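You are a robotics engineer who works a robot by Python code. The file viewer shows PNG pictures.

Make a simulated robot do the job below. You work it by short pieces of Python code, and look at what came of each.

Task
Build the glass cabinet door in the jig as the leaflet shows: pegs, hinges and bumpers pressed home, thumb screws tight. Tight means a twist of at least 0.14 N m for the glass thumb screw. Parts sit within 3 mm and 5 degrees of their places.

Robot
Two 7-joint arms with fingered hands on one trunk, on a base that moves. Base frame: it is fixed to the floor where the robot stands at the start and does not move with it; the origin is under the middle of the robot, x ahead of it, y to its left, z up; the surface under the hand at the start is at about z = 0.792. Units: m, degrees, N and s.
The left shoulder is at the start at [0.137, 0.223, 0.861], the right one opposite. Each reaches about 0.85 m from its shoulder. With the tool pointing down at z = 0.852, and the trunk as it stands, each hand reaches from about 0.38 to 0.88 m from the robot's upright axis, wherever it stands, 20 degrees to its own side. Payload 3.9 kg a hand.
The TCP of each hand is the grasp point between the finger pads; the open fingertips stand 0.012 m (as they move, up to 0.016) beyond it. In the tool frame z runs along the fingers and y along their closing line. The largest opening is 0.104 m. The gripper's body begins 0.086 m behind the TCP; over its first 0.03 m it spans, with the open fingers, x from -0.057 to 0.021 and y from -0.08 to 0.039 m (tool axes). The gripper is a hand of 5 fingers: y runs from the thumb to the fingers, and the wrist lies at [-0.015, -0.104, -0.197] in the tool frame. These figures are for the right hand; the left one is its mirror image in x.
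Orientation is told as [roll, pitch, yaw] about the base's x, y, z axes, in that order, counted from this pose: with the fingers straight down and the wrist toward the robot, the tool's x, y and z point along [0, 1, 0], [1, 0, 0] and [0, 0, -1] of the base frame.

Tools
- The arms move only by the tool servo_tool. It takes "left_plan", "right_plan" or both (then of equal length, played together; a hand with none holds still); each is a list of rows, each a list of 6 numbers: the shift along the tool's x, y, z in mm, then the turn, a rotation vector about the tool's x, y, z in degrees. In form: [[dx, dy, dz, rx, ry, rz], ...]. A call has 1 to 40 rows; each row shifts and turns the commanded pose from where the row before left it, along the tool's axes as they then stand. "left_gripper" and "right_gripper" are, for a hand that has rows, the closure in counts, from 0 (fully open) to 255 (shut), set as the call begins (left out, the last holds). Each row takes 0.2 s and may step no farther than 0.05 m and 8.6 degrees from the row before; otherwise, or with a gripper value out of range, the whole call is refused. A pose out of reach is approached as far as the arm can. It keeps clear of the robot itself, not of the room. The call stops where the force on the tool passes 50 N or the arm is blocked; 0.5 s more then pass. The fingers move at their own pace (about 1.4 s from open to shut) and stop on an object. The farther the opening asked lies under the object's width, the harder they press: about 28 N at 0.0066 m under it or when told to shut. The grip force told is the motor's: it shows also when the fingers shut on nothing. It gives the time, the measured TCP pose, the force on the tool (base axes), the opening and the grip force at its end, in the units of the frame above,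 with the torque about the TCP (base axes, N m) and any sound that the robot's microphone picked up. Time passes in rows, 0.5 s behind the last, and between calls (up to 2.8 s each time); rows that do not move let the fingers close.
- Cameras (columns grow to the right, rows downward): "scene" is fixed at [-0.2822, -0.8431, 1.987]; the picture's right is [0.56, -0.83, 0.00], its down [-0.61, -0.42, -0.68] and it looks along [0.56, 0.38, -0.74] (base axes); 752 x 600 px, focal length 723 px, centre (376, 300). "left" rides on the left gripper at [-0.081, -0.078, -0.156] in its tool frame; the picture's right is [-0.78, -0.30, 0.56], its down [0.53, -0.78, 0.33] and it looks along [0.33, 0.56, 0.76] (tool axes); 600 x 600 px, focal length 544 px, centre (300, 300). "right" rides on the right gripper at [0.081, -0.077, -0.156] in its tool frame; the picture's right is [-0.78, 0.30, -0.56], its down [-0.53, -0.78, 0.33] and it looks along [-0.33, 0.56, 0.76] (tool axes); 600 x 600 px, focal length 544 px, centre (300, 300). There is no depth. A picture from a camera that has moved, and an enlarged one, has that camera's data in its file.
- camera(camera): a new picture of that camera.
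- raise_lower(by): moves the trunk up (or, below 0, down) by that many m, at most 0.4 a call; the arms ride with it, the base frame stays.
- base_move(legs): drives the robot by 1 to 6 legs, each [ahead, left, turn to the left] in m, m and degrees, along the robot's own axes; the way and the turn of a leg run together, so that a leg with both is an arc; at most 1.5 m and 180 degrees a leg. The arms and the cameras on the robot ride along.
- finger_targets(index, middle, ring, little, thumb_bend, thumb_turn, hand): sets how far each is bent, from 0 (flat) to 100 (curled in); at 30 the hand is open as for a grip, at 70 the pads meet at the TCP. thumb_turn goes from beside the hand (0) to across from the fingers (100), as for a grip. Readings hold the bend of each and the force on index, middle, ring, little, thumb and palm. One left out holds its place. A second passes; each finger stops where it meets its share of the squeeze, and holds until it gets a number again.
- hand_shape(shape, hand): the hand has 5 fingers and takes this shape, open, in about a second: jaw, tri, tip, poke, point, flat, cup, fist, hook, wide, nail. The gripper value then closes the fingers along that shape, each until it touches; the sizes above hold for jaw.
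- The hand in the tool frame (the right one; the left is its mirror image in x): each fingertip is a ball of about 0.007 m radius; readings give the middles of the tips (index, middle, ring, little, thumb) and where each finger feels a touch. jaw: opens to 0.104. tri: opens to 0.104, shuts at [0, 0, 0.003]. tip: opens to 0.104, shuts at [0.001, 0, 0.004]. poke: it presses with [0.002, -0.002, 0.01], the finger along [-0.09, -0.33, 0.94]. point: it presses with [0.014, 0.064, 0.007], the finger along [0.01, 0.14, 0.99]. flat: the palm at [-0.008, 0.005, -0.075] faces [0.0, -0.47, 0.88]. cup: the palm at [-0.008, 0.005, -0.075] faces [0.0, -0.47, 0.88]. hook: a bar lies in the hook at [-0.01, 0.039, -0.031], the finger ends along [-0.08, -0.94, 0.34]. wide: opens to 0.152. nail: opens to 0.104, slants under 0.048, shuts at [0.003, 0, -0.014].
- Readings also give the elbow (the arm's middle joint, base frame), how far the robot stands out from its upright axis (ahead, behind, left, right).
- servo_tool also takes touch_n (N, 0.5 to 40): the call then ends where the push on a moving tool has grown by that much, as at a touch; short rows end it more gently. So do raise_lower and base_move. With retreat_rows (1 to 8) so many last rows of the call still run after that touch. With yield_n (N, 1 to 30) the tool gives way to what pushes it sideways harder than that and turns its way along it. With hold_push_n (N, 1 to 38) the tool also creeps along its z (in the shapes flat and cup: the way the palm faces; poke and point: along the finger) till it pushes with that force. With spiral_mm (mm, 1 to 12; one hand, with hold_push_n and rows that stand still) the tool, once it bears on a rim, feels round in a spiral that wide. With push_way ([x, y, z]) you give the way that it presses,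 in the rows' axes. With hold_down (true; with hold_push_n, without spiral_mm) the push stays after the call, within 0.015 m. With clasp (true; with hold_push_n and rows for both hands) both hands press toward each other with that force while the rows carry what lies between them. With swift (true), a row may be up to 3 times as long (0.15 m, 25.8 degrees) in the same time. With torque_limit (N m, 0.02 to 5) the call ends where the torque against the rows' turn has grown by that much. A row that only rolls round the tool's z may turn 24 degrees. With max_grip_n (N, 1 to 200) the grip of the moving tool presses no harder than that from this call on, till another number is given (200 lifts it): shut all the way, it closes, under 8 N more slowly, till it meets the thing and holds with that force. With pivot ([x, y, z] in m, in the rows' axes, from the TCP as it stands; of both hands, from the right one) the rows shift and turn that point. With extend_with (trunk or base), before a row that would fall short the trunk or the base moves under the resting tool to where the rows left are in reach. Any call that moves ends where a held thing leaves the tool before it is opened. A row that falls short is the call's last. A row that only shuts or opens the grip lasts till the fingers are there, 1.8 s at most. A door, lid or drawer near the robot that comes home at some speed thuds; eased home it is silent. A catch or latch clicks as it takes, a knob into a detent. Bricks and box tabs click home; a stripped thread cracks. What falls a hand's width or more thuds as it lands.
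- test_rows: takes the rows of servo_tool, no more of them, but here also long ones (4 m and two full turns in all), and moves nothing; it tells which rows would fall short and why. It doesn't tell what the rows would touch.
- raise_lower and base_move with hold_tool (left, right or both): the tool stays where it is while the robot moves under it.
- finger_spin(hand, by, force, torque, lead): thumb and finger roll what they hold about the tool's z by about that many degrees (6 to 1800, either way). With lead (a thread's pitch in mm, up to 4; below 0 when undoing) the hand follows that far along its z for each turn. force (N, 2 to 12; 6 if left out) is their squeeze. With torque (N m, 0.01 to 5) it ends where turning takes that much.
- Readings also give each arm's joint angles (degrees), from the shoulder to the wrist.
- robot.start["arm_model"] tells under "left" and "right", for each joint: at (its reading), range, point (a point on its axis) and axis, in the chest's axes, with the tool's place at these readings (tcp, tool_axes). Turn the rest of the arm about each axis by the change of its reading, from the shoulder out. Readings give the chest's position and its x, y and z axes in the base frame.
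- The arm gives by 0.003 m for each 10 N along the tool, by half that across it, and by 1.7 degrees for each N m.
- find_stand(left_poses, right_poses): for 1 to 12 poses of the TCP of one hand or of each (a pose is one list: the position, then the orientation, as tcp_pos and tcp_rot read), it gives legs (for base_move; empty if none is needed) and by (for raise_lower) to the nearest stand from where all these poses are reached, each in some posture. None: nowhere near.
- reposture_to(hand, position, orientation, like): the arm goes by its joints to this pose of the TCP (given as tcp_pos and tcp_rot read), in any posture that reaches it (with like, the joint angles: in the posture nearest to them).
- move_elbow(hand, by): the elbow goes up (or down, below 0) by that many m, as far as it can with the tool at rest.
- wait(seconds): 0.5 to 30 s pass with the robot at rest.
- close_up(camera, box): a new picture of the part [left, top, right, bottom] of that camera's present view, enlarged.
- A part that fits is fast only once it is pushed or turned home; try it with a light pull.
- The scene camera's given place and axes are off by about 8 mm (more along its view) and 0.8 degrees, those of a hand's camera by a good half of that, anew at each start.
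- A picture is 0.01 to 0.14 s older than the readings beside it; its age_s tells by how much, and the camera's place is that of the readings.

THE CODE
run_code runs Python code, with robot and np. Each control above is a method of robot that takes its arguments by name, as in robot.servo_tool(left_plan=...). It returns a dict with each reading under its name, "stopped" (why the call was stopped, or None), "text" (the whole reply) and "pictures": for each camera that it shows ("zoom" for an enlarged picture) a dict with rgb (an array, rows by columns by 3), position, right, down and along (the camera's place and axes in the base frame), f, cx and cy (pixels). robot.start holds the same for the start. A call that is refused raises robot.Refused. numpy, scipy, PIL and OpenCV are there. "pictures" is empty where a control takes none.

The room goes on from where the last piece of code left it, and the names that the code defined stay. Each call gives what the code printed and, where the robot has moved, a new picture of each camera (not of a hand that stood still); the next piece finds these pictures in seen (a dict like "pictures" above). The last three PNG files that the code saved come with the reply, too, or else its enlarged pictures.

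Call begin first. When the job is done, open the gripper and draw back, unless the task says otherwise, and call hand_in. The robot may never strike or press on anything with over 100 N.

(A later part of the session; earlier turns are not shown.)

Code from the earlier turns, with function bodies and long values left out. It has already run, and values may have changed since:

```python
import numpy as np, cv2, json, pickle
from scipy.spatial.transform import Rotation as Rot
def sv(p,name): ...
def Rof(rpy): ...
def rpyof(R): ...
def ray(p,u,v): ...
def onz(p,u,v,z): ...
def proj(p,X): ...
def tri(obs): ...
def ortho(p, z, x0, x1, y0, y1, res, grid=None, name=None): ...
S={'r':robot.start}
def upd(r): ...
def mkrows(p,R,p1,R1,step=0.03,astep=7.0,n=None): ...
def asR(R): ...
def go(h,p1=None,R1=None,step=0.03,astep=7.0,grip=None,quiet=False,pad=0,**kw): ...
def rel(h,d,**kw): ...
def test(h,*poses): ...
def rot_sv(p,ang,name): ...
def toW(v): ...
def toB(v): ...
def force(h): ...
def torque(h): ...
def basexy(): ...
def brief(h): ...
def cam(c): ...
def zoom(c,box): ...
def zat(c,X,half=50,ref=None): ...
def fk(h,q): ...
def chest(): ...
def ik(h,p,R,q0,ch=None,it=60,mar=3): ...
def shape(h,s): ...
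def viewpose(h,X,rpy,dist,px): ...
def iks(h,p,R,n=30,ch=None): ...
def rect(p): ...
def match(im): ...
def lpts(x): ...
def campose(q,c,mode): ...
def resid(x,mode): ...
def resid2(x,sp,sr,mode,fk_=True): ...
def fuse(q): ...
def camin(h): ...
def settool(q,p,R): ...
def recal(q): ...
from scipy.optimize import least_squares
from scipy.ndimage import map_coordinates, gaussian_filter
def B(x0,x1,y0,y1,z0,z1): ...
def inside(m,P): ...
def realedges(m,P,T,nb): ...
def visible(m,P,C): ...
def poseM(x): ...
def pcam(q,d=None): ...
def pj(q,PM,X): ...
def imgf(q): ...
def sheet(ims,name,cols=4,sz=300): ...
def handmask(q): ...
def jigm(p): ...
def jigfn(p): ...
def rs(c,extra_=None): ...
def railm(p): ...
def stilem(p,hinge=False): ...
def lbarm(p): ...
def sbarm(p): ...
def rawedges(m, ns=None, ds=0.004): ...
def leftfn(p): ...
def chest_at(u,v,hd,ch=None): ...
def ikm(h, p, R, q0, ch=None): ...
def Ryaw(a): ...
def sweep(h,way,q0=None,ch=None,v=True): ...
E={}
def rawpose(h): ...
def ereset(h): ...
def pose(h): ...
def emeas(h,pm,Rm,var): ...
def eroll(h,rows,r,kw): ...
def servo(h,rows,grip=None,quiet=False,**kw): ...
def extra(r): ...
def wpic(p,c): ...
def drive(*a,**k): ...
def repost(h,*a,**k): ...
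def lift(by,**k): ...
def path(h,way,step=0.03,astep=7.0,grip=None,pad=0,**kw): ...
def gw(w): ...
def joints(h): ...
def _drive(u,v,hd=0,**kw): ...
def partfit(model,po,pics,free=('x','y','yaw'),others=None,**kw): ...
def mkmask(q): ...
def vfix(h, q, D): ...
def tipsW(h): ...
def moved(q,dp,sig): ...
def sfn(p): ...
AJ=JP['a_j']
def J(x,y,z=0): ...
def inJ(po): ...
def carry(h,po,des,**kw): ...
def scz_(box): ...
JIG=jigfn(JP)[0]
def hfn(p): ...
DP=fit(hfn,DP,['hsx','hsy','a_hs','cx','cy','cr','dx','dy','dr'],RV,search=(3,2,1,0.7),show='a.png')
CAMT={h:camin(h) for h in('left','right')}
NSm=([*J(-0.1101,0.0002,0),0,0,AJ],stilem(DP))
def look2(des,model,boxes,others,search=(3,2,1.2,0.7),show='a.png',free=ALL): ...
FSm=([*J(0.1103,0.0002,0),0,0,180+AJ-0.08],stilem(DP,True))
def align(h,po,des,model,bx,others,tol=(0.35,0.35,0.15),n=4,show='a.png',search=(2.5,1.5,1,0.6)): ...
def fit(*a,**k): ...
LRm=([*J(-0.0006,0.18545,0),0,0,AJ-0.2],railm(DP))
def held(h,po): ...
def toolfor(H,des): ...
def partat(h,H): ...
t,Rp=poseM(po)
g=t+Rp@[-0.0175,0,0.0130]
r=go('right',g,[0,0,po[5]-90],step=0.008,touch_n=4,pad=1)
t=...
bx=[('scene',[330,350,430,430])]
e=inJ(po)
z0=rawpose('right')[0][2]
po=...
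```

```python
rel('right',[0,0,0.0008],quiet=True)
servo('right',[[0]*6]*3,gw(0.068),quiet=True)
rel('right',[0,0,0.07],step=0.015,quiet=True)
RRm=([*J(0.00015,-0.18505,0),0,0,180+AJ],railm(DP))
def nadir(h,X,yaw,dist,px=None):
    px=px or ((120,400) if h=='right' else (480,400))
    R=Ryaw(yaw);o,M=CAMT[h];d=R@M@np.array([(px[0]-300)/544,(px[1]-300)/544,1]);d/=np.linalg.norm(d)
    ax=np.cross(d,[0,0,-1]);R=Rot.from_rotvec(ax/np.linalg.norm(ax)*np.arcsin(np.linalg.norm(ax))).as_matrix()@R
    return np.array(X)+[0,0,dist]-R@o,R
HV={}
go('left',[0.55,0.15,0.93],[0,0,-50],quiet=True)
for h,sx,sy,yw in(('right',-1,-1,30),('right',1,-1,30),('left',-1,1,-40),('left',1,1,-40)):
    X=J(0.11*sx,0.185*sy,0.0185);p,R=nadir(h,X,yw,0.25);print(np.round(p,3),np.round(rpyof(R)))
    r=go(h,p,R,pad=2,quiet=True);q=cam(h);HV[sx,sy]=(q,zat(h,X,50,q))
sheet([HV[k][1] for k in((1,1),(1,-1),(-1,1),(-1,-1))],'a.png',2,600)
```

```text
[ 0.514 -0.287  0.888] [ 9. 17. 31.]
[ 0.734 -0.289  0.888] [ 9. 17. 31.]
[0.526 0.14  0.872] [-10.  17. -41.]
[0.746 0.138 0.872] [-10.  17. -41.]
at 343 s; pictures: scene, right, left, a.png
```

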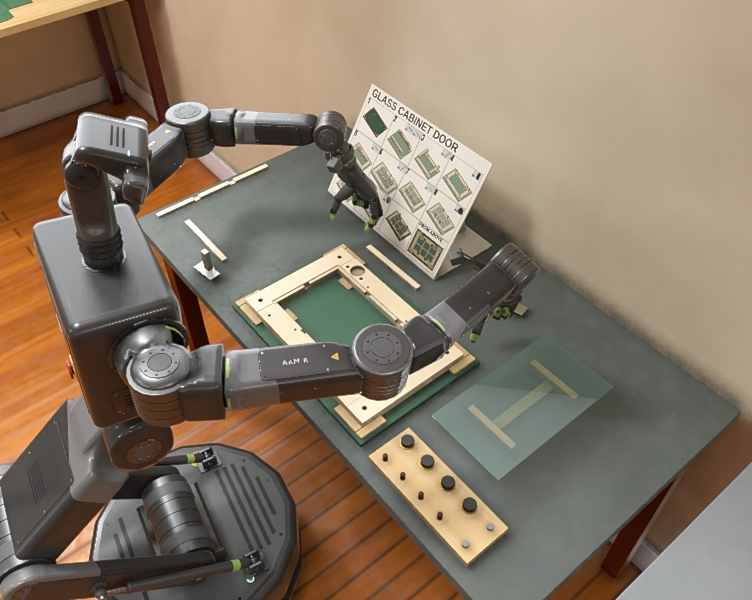

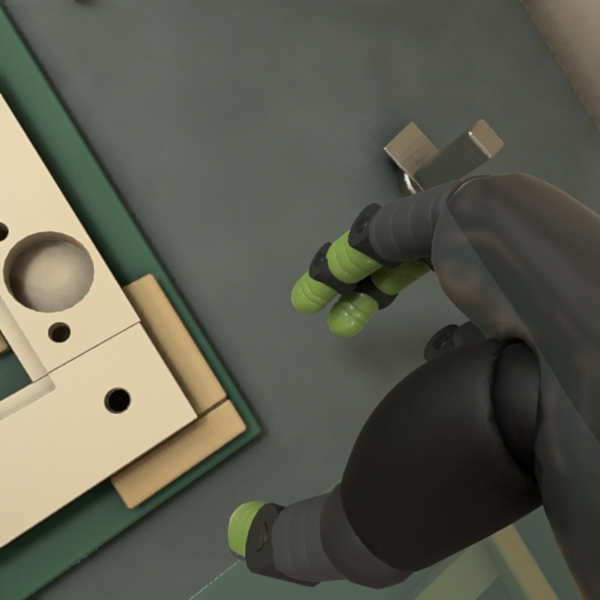

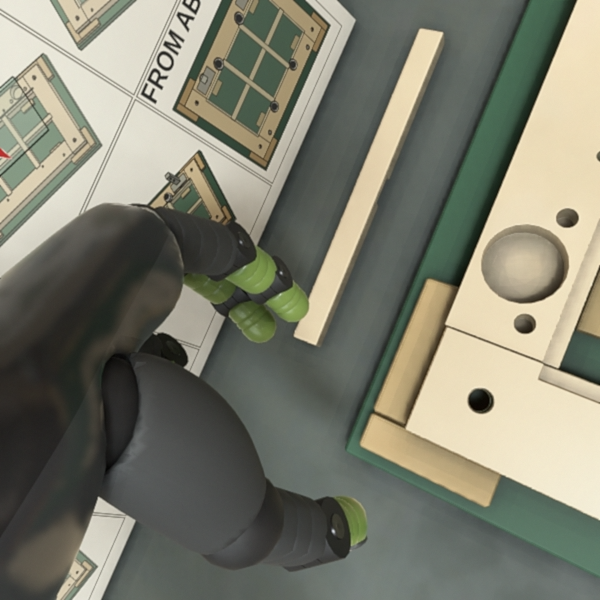

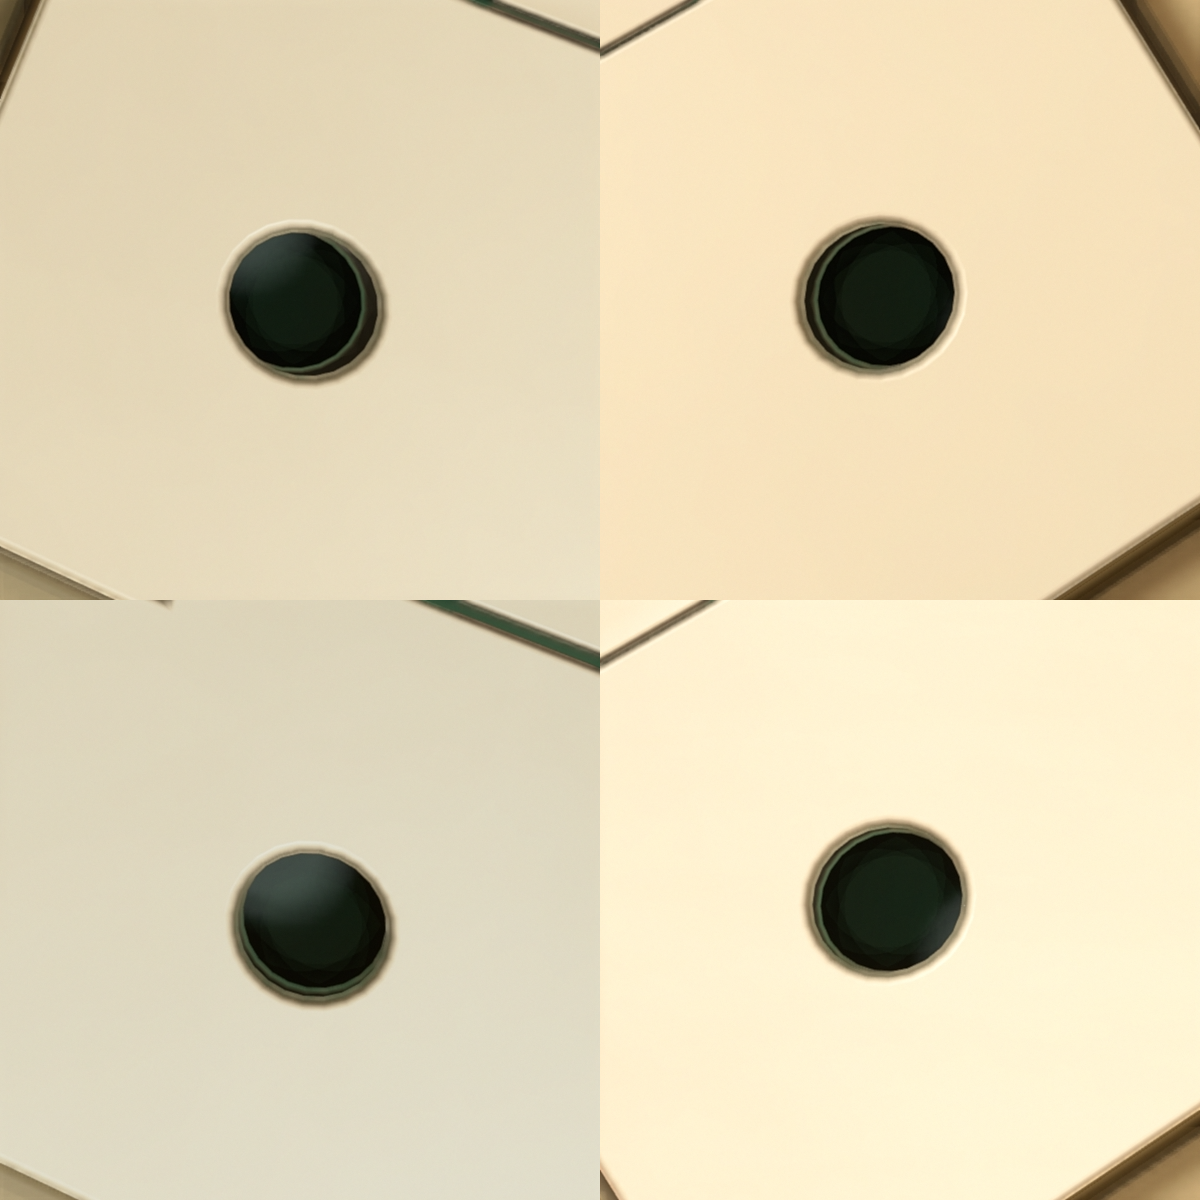

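```python
go('left',[0.58,0.22,0.95],[0,0,-50],quiet=True)
TV=[]
for X,rpy,d,px in(([0.44,-0.39,0.80],[0,0,10],0.27,(170,330)),([0.45,-0.40,0.80],[0,-15,70],0.27,(190,300)),([0.45,-0.53,0.80],[0,0,20],0.27,(170,330))):
    p=viewpose('right',X,rpy,d,px);print(np.round(p,3));p[2]=max(p[2],0.88)
    r=path('right',[(p+[0,0,0.03],rpy),(p,rpy)],pad=2);q=cam('right');TV.append((q,zat('right',X,130,q)))
sheet([t[0] for t in TV]+[t[1] for t in TV],'a.png',3,520)
```

```text
[ 0.405 -0.43   0.891]
R p=[0.407, -0.4297, 0.8909] rot=[0.1, 0.1, 10.1] F=[0.2, -0.2, 0.4] T=[-0.01, 0.01, -0.01] w=0.0696 g=0.1 ff=[0.1, 0.0, 0.0, 0.0, 0.0, 0.1]  
[ 0.454 -0.483  0.865]
R p=[0.4548, -0.4829, 0.8801] rot=[0.1, -14.7, 70.0] F=[-0.0, 0.1, -0.3] T=[0.05, -0.01, -0.01] w=0.0696 g=0.0 ff=[0.0, 0.0, 0.0, 0.1, 0.1, 0.0]  
[ 0.422 -0.575  0.891]
R p=[0.4208, -0.5758, 0.8893] rot=[0.1, -0.2, 20.0] F=[0.7, 0.4, -0.1] T=[0.02, -0.01, 0.01] w=0.0696 g=0.1 ff=[0.0, 0.0, 0.1, 0.0, 0.0, 0.0]
at 355 s; pictures: scene, right, left, a.png
```

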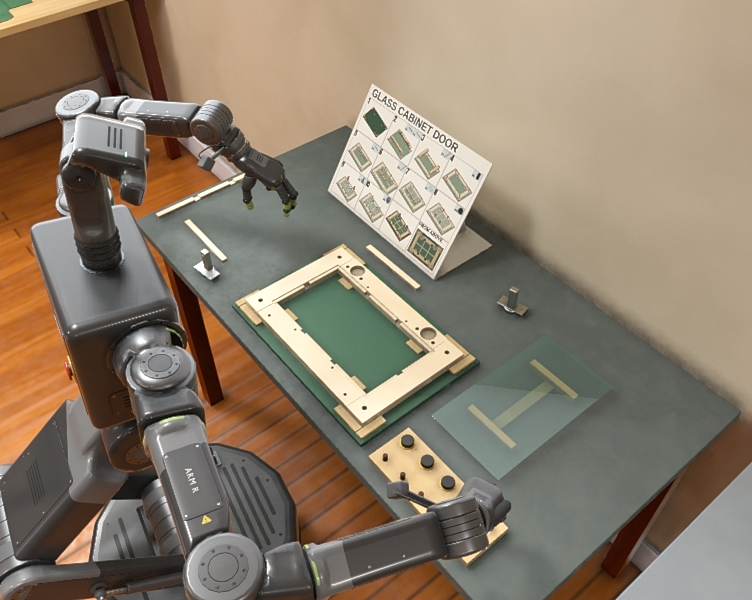

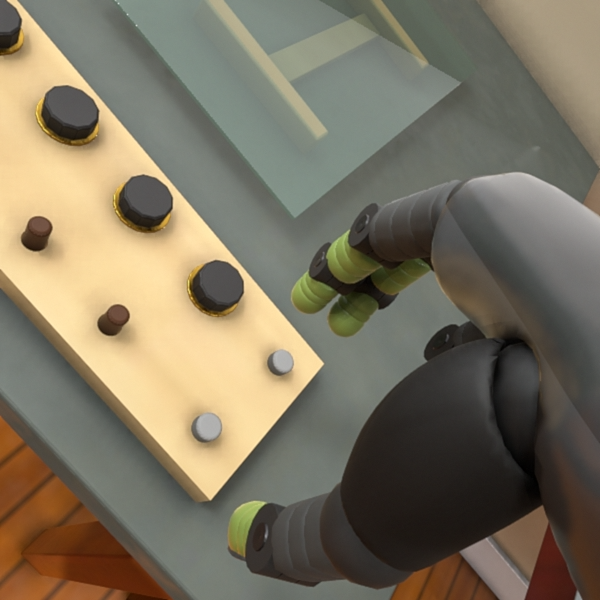

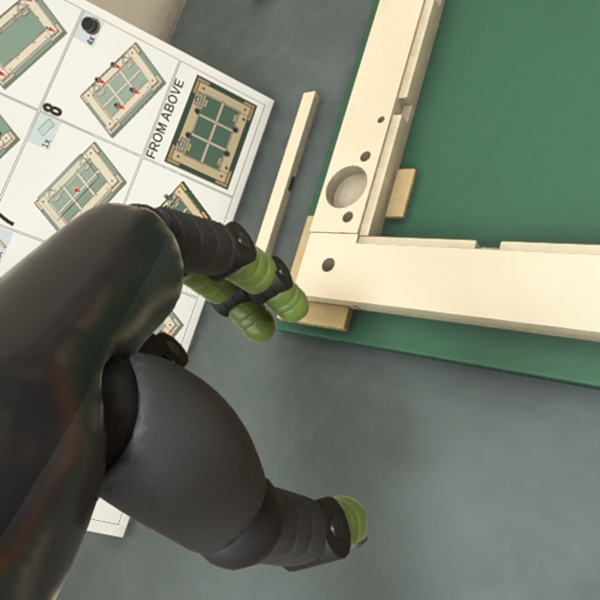

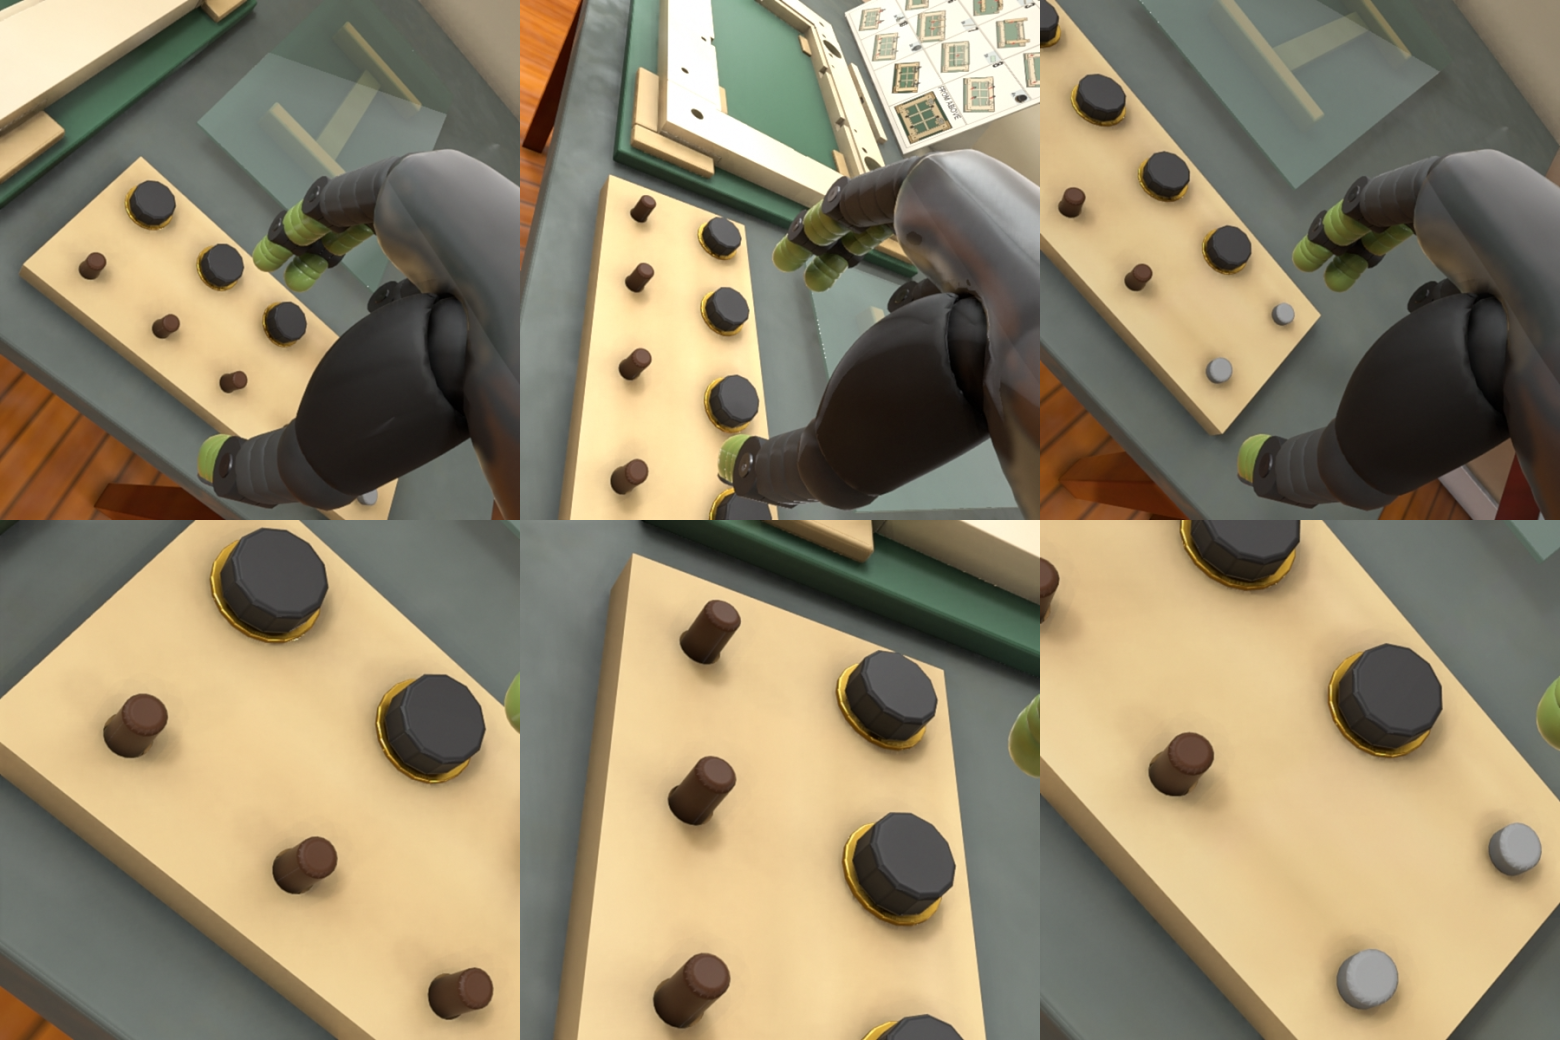

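```python
k=600/520
Z=[t[1] for t in TV];F=[t[0] for t in TV]
def zp(i,u,v): return (Z[i],(u-520*i)*k,(v-520)*k)
def fp(i,u,v): return (F[i],(u-520*i)*k,v*k)
for n,o in dict(peg1=[zp(0,145,714),zp(1,721,617)],peg2=[zp(0,317,857),zp(1,716,775)],peg3=[zp(0,475,987),zp(1,708,973),fp(2,1074,197)],peg4=[fp(1,635,469),zp(2,1191,753)],
  s1=[zp(0,280,576),zp(1,898,688)],s2=[zp(0,441,718),zp(1,912,855),fp(2,1102,94)],s3=[fp(0,287,320),fp(1,737,396),fp(2,1167,172)],corner=[fp(0,141,157),zp(1,944,670)],c2=[fp(0,22,268),zp(1,633,554)],h1=[zp(0,128,733),zp(1,703,642)]).items():
    X,e=tri(o);print(n,np.round(X,4),e)
sv(np.vstack([ortho(F[i],0.80,0.40,0.53,-0.62,-0.31,0.00025,0.01) for i in(0,2)]),'a.png')
```

```text
peg1 [ 0.4297 -0.3603  0.8087] [array([-2. ,  2.4]), array([2.8, 0. ])]
peg2 [ 0.4293 -0.4104  0.8091] [array([-1. ,  1.3]), array([ 1.6, -0. ])]
peg3 [ 0.4289 -0.4602  0.8095] [array([-0.7,  1.2]), array([2.1, 0.4]), array([-0.3, -0.1])]
peg4 [ 0.4265 -0.5106  0.813 ] [array([ 2.8, -0.9]), array([-3.2,  4. ])]
s1 [ 0.4842 -0.3613  0.8062] [array([-0.5,  0.6]), array([ 0.7, -0.1])]
s2 [ 0.4844 -0.4165  0.8059] [array([-0.3,  0.3]), array([ 2. , -0.3]), array([-0.5,  0.5])]
s3 [ 0.4842 -0.4716  0.8043] [array([ 0.3, -0.1]), array([0.6, 0.6]), array([-1.1, -0.1])]
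corner [ 0.5096 -0.3366  0.796 ] [array([-0.1,  0.1]), array([ 0.2, -0. ])]
c2 [ 0.409  -0.3361  0.7958] [array([ 0.8, -0.9]), array([-2.2, -0.2])]
h1 [ 0.4294 -0.3601  0.7974] [array([-0.4,  0.4]), array([0.5, 0. ])]
at 355 s; pictures: a.png
```

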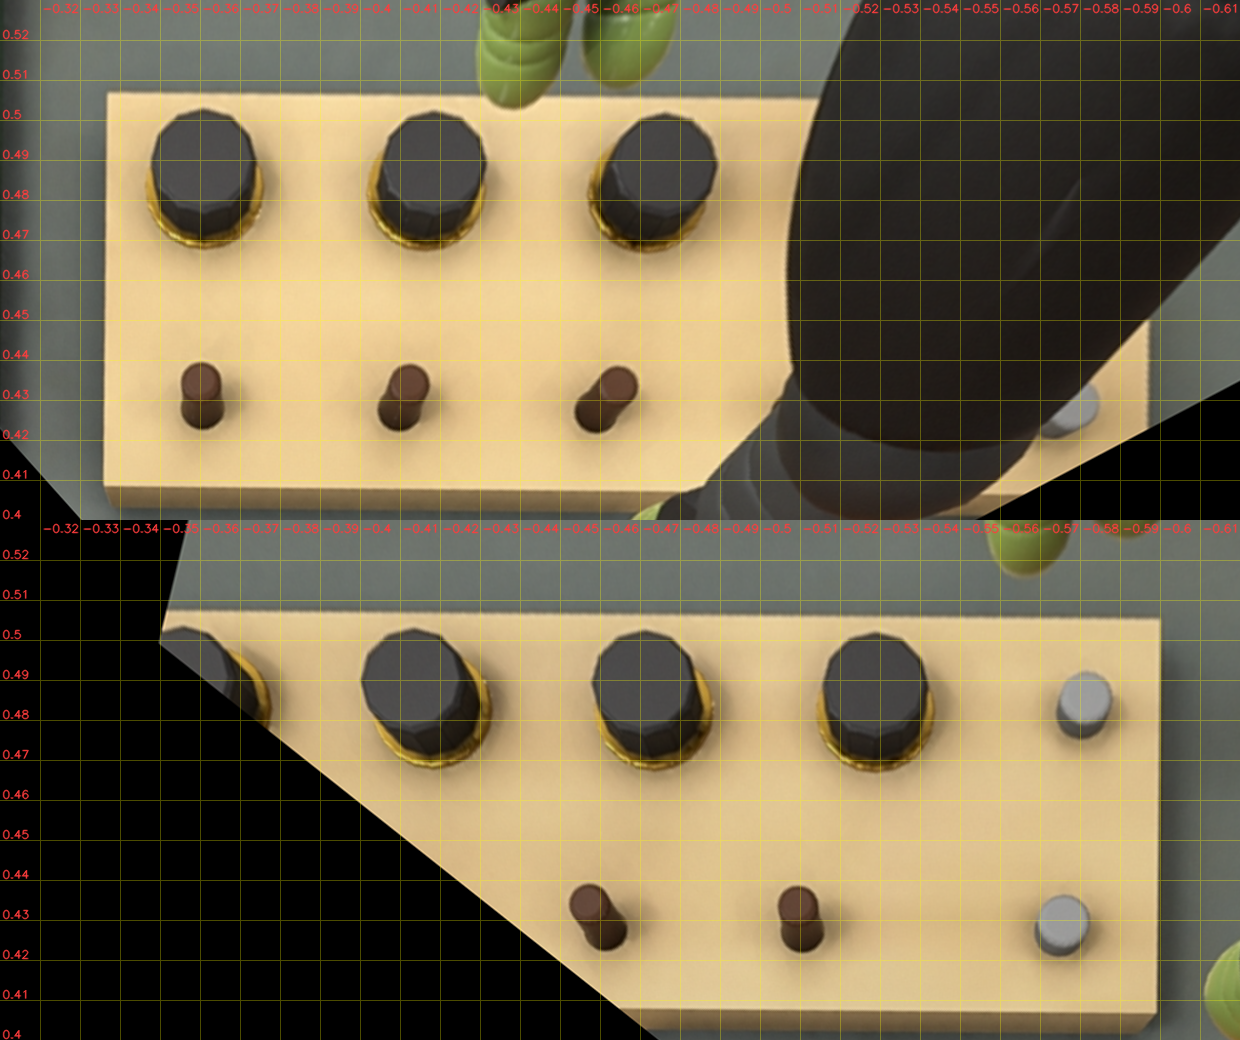

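```python
shape('right','tip')
PEG=[np.array([0.4296-0.0004*i,-0.3603-0.05*i,0.809]) for i in range(4)]
path('right',[([0.43,-0.42,0.89],[0,0,20]),(PEG[0]+[0,0,0.025],[0,0,20])],grip=gw(0.028),pad=3);joints('right');print(S['right_fingertips'])
q=cam('right');z=zat('right',PEG[0],90,q)
def mark(q,Xs,name=None,r=0.0,col=(255,0,0),im=None):
    im=np.ascontiguousarray(q['rgb'].astype(np.uint8)).copy() if im is None else im
    for X in Xs:
        P=[X]+([X+r*np.array([np.cos(a),np.sin(a),0]) for a in np.arange(24)*np.pi/12] if r else [])
        for u,v in proj(q,np.array(P)): cv2.circle(im,(int(u*16-8),int(v*16-8)),24,col,-1,cv2.LINE_AA,4)
    if name: sv(im,name)
    return im
mark(z,[PEG[0]],'a.png',0.004);
```

```text
R p=[0.4208, -0.5758, 0.8893] rot=[0.1, -0.2, 20.0] F=[0.2, -0.0, -0.4] T=[0.01, -0.02, -0.02] w=0.0935 g=0.0 ff=[0.0, 0.0, 0.0, 0.0, 0.0, 0.0] None 
R p=[0.4298, -0.3588, 0.8353] rot=[-0.1, -0.1, 20.0] F=[0.3, -0.2, -0.1] T=[-0.01, 0.04, 0.01] w=0.0263 g=0.0 ff=[0.1, 0.0, 0.0, 0.0, 0.0, 0.1]  
right [80.3, 95.7, -91.3, 129.2, 76.6, -39.2, 6.0] elbow [ 0.06  -0.509  1.109]
[[-0.0005, 0.0204, 0.0043], [-0.0094, -0.0039, -0.047], [-0.0246, -0.0063, -0.0546], [-0.0357, -0.0077, -0.0607], [-0.0002, -0.0225, 0.0025]]
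at 359 s; pictures: scene, right, a.png
```

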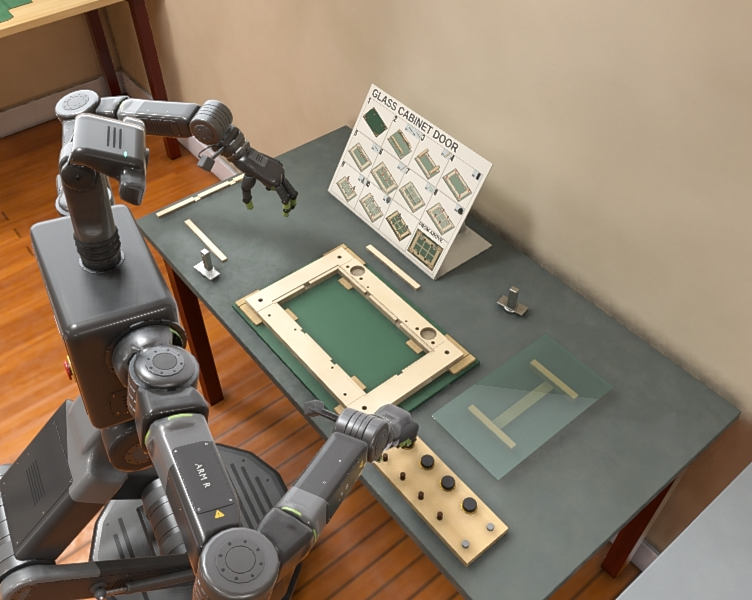

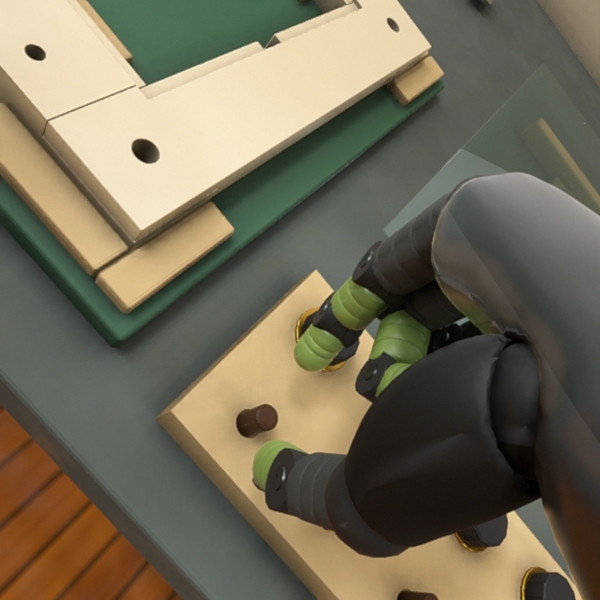

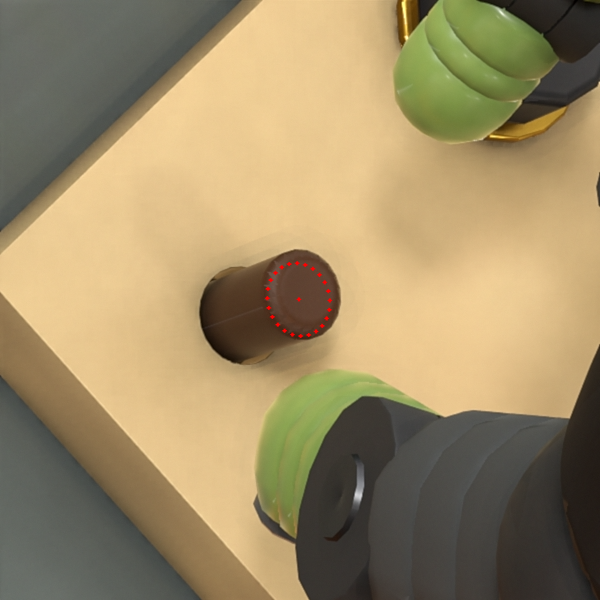

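```python
X=onz(z,303,294,0.809);print(X,q['T'][0]);E['right']=[q['T'][0],q['T'][1],0.09]
go('right',[X[0],X[1],0.8088],[0,0,20],step=0.006,touch_n=3,pad=1)
servo('right',[[0]*6]*5,255,max_grip_n=10);print(S['right_fingertips'])
rel('right',[0,0,0.03],step=0.005,pad=2);print(S['right_fingertips'])
q=cam('right');z=zat('right',pose('right')[0]-[0,0,0.008],70,q);sv(z,'a.png')
```

```text
[ 0.43042427 -0.3602602   0.809     ] [ 0.43009236 -0.35822355  0.83587918]
R p=[0.4302, -0.3605, 0.8087] rot=[-0.1, -0.1, 20.0] F=[-0.2, -0.6, 2.2] T=[0.02, -0.05, -0.01] w=0.0261 g=0.0 ff=[1.5, 0.0, 0.1, 0.1, 0.0, 0.1]  
R p=[0.43, -0.3605, 0.8088] rot=[-0.1, -0.1, 20.0] F=[0.8, 0.3, 2.5] T=[0.02, -0.05, 0.01] w=0.0027 g=9.7 ff=[13.5, 0.0, 0.0, 0.1, 9.8, 0.0]  
[[0.0009, 0.0097, 0.0041], [-0.0082, -0.0039, -0.0539], [-0.0246, -0.0068, -0.0617], [-0.0358, -0.0078, -0.0687], [-0.0002, -0.009, 0.0026]]
R p=[0.43, -0.3606, 0.8386] rot=[-0.1, -0.1, 20.0] F=[0.5, 0.3, -0.9] T=[0.01, 0.01, 0.0] w=0.0030 g=7.5 ff=[7.5, 0.1, 0.0, 0.0, 7.6, 0.0]  
[[0.0015, 0.0105, 0.0047], [-0.0088, -0.0026, -0.0581], [-0.0259, -0.0045, -0.0658], [-0.036, -0.0043, -0.0709], [0.001, -0.0104, 0.0031]]
at 364 s; pictures: scene, right, a.png
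```

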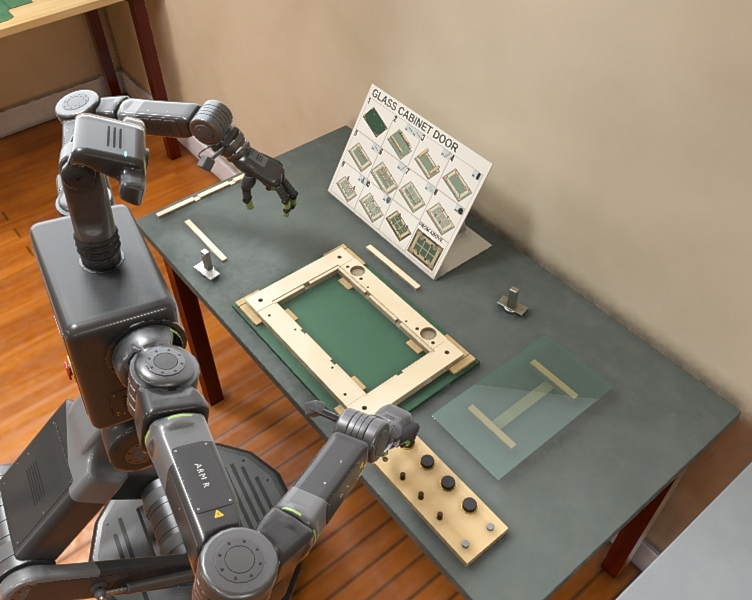

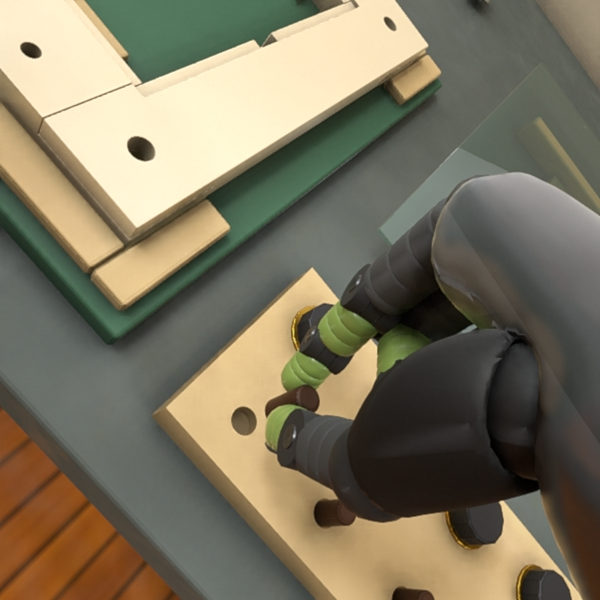

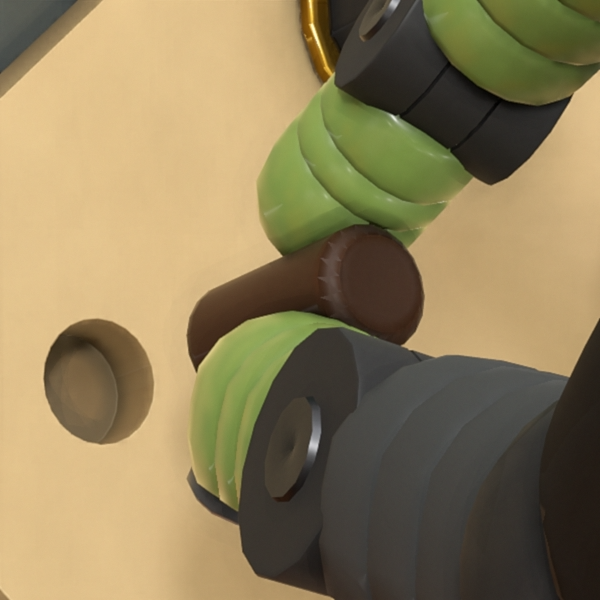

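```python
helper13 = r'''
def rings(x,prof,n=48):
    # x: top centre, tilts about u and v (deg); prof: (radius, depth below the top)
    a=np.arange(n)*2*np.pi/n;R=Rot.from_euler('xy',x[3:5],degrees=True).as_matrix()
    return [np.c_[r*np.cos(a),r*np.sin(a),-d+0*a]@R.T+x[:3] for r,d in prof]
def revfit(x0,proffn,dims,pics,okfn,free_dims=(),search=(2,1.2,0.7,0.4),show=None,prior=(0.003,6),Ds=None,thr=2.5):
    x=np.r_[x0,[dims[k] for k in free_dims]];xi=x.copy()
    def geo(x):
        d=dict(dims);d.update(zip(free_dims,x[5:]));return proffn(d)
    PMs=[pcam(q,None if Ds is None else Ds[i]) for i,q in enumerate(pics)]
    for sr in search:
        meas=[]
        for q,PM in zip(pics,PMs):
            segs=geo(x);sc=q['f']/((x[:3]-PM[0])@PM[1][:,2])*1e-3;im=imgf(q);rgb=gaussian_filter(q['rgb'].astype(np.float32),(1,1,0));H_,W_=rgb.shape[:2]
            hulls=[cv2.convexHull(pj(q,PM,np.vstack(rings(x,s))).astype(np.float32))[:,0] for s in segs];mm=[]
            for k,hu in enumerate(hulls):
                c=hu.mean(0);cl=np.vstack([hu,hu[:1]]);L=np.r_[0,np.cumsum(np.linalg.norm(np.diff(cl,axis=0),axis=1))]
                for s_ in np.arange(0,L[-1],0.8*sc):
                    i=np.searchsorted(L,s_,'right')-1;t=cl[i+1]-cl[i];t/=np.linalg.norm(t)+1e-9;p=cl[i]+t*(s_-L[i]);n=np.array([t[1],-t[0]])
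                    if n@(p-c)<0:n=-n
                    if not(8<p[0]<W_-8 and 8<p[1]<H_-8):continue
                    if any(cv2.pointPolygonTest(h2.reshape(-1,1,2),(float(p[0]),float(p[1])),True)>-0.3*sc for j,h2 in enumerate(hulls) if j!=k):continue
                    s=np.arange(-sr*sc-1,sr*sc+1.1,0.5);pp=p+s[:,None]*n-0.5
                    pr=np.stack([map_coordinates(im[...,c_],[pp[:,1],pp[:,0]],order=1,mode='nearest') for c_ in range(3)],-1)
                    g=np.linalg.norm(pr[2:]-pr[:-2],axis=1);best=None
                    for b in np.argsort(-g)[:12]:
                        if g[b]<thr:break
                        if 0<b<len(g)-1 and g[b]>=g[b-1] and g[b]>=g[b+1]:
                            m=p+s[b+1]*n;o=max(3,0.35*sc);a_,b_=(m-o*n).astype(int),(m+o*n).astype(int)
                            cl_=lambda a:rgb[np.clip(a[1],0,H_-1),np.clip(a[0],0,W_-1)]
                            if okfn(cl_(a_),cl_(b_),q): best=m;break
                    if best is not None:mm.append((k,best,n))
            meas.append((mm,sc))
        def res(z):
            segs=geo(z);out=[]
            for q,PM,(mm,sc) in zip(pics,PMs,meas):
                Ps=[pj(q,PM,np.vstack(rings(z,s))) for s in segs]
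                r=np.array([(Ps[k]@n).max()-m@n for k,m,n in mm])/(0.12*sc*max(1,sr));out.append(np.sign(r)*np.sqrt(np.log1p(r*r)))
            out+=[(z[:3]-xi[:3])/prior[0],(z[3:5]-xi[3:5])/prior[1],(z[5:]-xi[5:])/0.002]
            return np.concatenate(out)
        s=least_squares(res,x,x_scale=np.r_[[0.001]*3,1,1,[0.001]*len(free_dims)],max_nfev=15);x=s.x
    if show:
        ims=[]
        for q,PM,(mm,sc) in zip(pics,PMs,meas):
            im=np.ascontiguousarray(q['rgb'].astype(np.uint8)).copy()
            for sg in geo(x):
                hu=cv2.convexHull((pj(q,PM,np.vstack(rings(x,sg)))*16-8).astype(np.int32));cv2.polylines(im,[hu],True,(0,200,255),1,cv2.LINE_AA,4)
            cv2.polylines(im,[(pj(q,PM,rings(x,geo(x)[0])[0])*16-8).astype(np.int32)],True,(0,200,255),1,cv2.LINE_AA,4)
            for k,m,n in mm:cv2.circle(im,(int(m[0]*16-8),int(m[1]*16-8)),24,(255,0,0),-1,cv2.LINE_AA,4)
            ims.append(im)
        sheet(ims,show,len(ims),600 if len(ims)<3 else 520)
    d=dict(dims);d.update(zip(free_dims,x[5:]))
    print('revfit n',[len(m[0]) for m in meas],'rms %.2f'%np.sqrt(np.mean(s.fun**2)),np.round(x[:3],4),'tilt',np.round(x[3:5],1),{k:round(d[k]*1e3,2) for k in free_dims})
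    return x[:5],d
def axis(x): return Rot.from_euler('xy',x[3:5],degrees=True).as_matrix()[:,2]
def isgreen(c): return c[1]>c[0]*1.06 and c[1]>c[2]*1.35
def isbrown(c): return c[0]>c[1]*1.2 and c[0]<150
def pegok(a,b,q): return isbrown(a) and b[0]>140 and not isgreen(b)
def pegprof(d): return [[(d['r']-d['c'],0),(d['r'],d['c']),(d['r'],d['L']-d['c']),(d['r']-d['c'],d['L'])]]
def locate(pics,models,search=(2,1.2,0.7),sig=(0.001,0.08),show=None):
    # view shifts against the parts already in the jig
    P=fit(lambda p:models,{},[],pics,search=search,sig=sig,show=show);return [P['_D'][g] for g in P['_gi']]
'''
open('h13.py','w').write(helper13); exec(helper13)
FRAME=[JIG,NSm,FSm,LRm,RRm]
HOLE={(sx,sy):J(0.11*sx,0.185*sy,0.0185) for sx in(-1,1) for sy in(-1,1)}
X=HOLE[-1,-1]
path('right',[([0.43,-0.36,0.855],None),(X+[0,0,0.04],None),(X+[0,0,0.027],None)],pad=2)
p=viewpose('left',X,[0,-10,-110],0.33,(440,260));print(p);test('left',([0.55,0.05,0.93],[0,0,-90]),(p,[0,-10,-110]))
```

```text
R p=[0.4653, -0.2565, 0.8381] rot=[-0.2, -0.1, 20.0] F=[0.6, 0.9, 0.2] T=[-0.03, 0.03, -0.01] w=0.0040 g=4.6 ff=[5.2, 0.1, 0.0, 0.1, 5.2, 0.0]  
[ 0.55584711 -0.17074573  0.91267001]
test 10 every row is in reach
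left fingertips at the last pose, as now bent (base frame): [[0.455, -0.346, 0.916], [0.469, -0.356, 0.916], [0.517, -0.319, 0.966], [0.527, -0.324, 0.972], [0.51, -0.285, 0.903]]
at 366 s; pictures: scene, right
```

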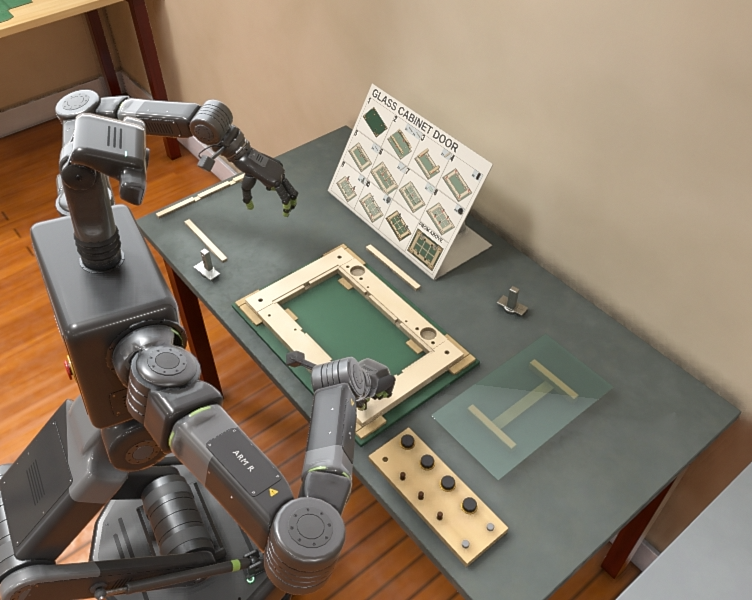

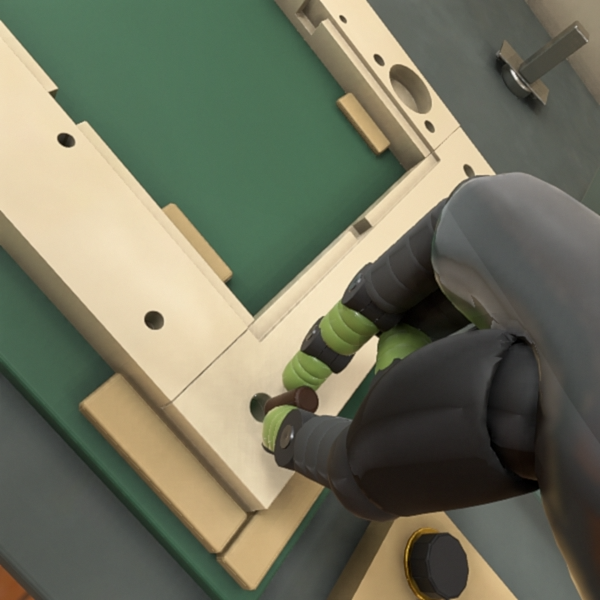

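```python
rp=[0,-22,-95];p=viewpose('left',X,rp,0.42,(450,250));print(p)
path('left',[([0.56,0.08,0.93],[0,-10,-80]),(p,rp)],pad=2);joints('left')
PD=dict(r=0.0048,c=0.001,L=0.018)
def pegsee(guess,free=(),show='a.png',search=(2.5,1.5,0.8,0.4),holdh='right'):
    qr=cam('right');ql=cam('left');c=np.array(guess[:3])-[0,0,0.012]
    zr=zat('right',c,60,qr);zl=zat('left',c,50,ql)
    Ds=locate([qr,ql,zr,zl],FRAME)
    x,d=revfit(guess,pegprof,PD,[zr,zl],pegok,free,search=search,show=show,Ds=Ds[2:])
    return x,d,qr,Ds
p,R=pose('right')
x,d,qr,Ds=pegsee(np.r_[p,0,0],('r','L'));print(np.round(Ds,4),brief('right'))
```

```text
[ 0.54079797 -0.05837689  0.93939458]
L p=[0.54, -0.0579, 0.9386] rot=[-0.1, -21.9, -95.1] F=[0.1, 0.0, 1.0] T=[-0.04, 0.02, -0.02] w=0.0695 g=0.0 ff=[0.0, 0.1, 0.1, 0.0, 0.1, 0.1]  
left [83.1, 42.4, -78.9, 113.7, 102.1, -39.6, -22.8] elbow [0.502 0.406 1.053]
revfit n [17, 21] rms 0.50 [ 0.4663 -0.2597  0.8396] tilt [0.2 2.4] {'r': np.float64(4.9), 'L': np.float64(21.45)}
[[-0.0012 -0.0009  0.0012  0.0013  0.0051  0.0005]
 [-0.0003 -0.0018 -0.0005 -0.0024  0.0004 -0.0013]
 [-0.0012 -0.0009  0.0012  0.0013  0.0051  0.0005]
 [-0.0003 -0.0018 -0.0005 -0.0024  0.0004 -0.0013]] R p=[0.4653, -0.2565, 0.8381] rot=[-0.2, -0.1, 20.0] F=[0.1, -0.8, 0.0] T=[0.0, 0.02, -0.01] w=0.0033 g=4.6 ff=[5.2, 0.0, 0.1, 0.1, 5.2, 0.0]
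at 369 s; pictures: scene, left, a.png
```

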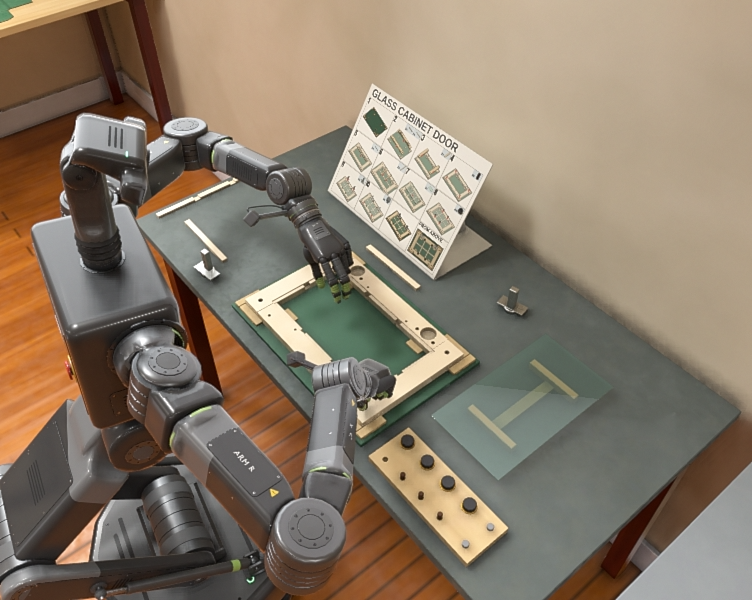

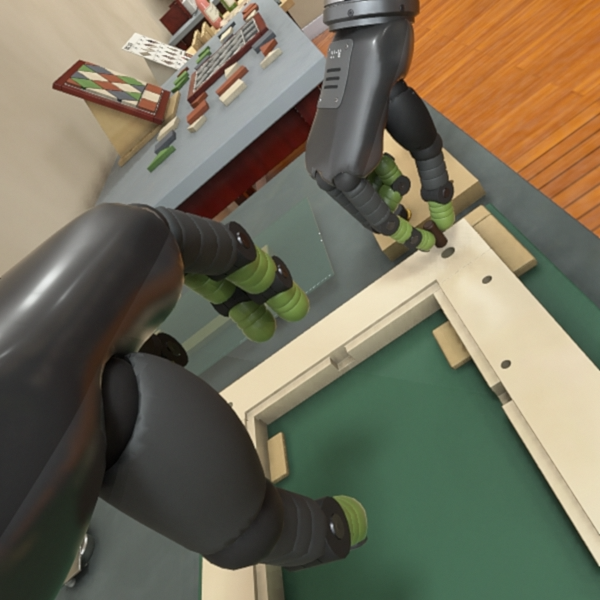

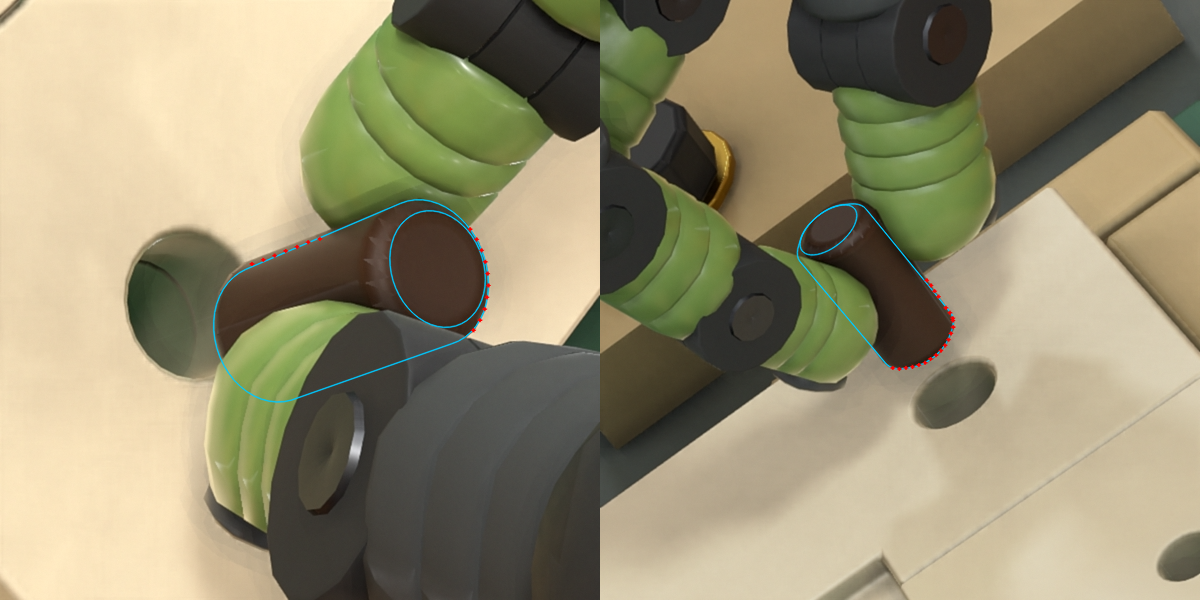

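```python
def pegok(a,b,q): return isbrown(a) and (b[0]>140 or isgreen(b))
def holeof(m,i):
    t,R=poseM(m[0]);return t+R@np.array(m[1]['holes'][i][:3])
HOLE={(-1,-1):holeof(RRm,1),(1,-1):holeof(RRm,0),(-1,1):holeof(LRm,0),(1,1):holeof(LRm,1)};print(HOLE)
def aim(h,x,L,X,gain=1.0,tilt=True,**kw):
    # bring the part's lower end to X and its axis upright
    a=axis(x);b=x[:3]-L*a;ax=np.cross(a,[0,0,1.])*(gain if tilt else 0);dR=Rot.from_rotvec(ax).as_matrix();p,R=pose(h)
    b1=b+gain*(X-b);r=go(h,b1+dR@(p-b),dR@R,step=0.003,astep=3,pad=2,quiet=True,**kw);a1=dR@a
    return np.r_[b1+L*a1,-np.degrees(np.arcsin(a1[1])),np.degrees(np.arctan2(a1[0],a1[2]))]
PD.update(r=0.00495,L=0.022)
x,d,qr,Ds=pegsee(x,('r','L'),show=None,search=(1,0.6,0.4))
X=HOLE[-1,-1];g=aim('right',x,d['L'],X+[0,0,0.002])
x,d,qr,Ds=pegsee(g,('r','L'),search=(1.5,0.8,0.4));print((x[:3]-d['L']*axis(x)-X)*1e3,brief('right'))
```

```text
{(-1, -1): array([ 0.46635243, -0.25563638,  0.8121    ]), (1, -1): array([ 0.68634348, -0.25761994,  0.8121    ]), (-1, 1): array([0.46894708, 0.11523927, 0.8121    ]), (1, 1): array([0.68892988, 0.11248781, 0.8121    ])}
revfit n [21, 33] rms 0.58 [ 0.4659 -0.2595  0.8399] tilt [-1.6  1.4] {'r': np.float64(4.94), 'L': np.float64(21.98)}
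revfit n [29, 19] rms 0.67 [ 0.4661 -0.2555  0.8367] tilt [ 1.3 -0.5] {'r': np.float64(4.95), 'L': np.float64(21.75)}
[-0.11413051  0.64886889  2.83693807] R p=[0.4651, -0.2529, 0.8335] rot=[0.9, -1.8, 20.0] F=[-0.4, -0.2, -0.7] T=[0.01, 0.0, -0.02] w=0.0033 g=4.7 ff=[5.2, 0.1, 0.0, 0.0, 5.2, 0.0]
at 371 s; pictures: scene, right, a.png
```

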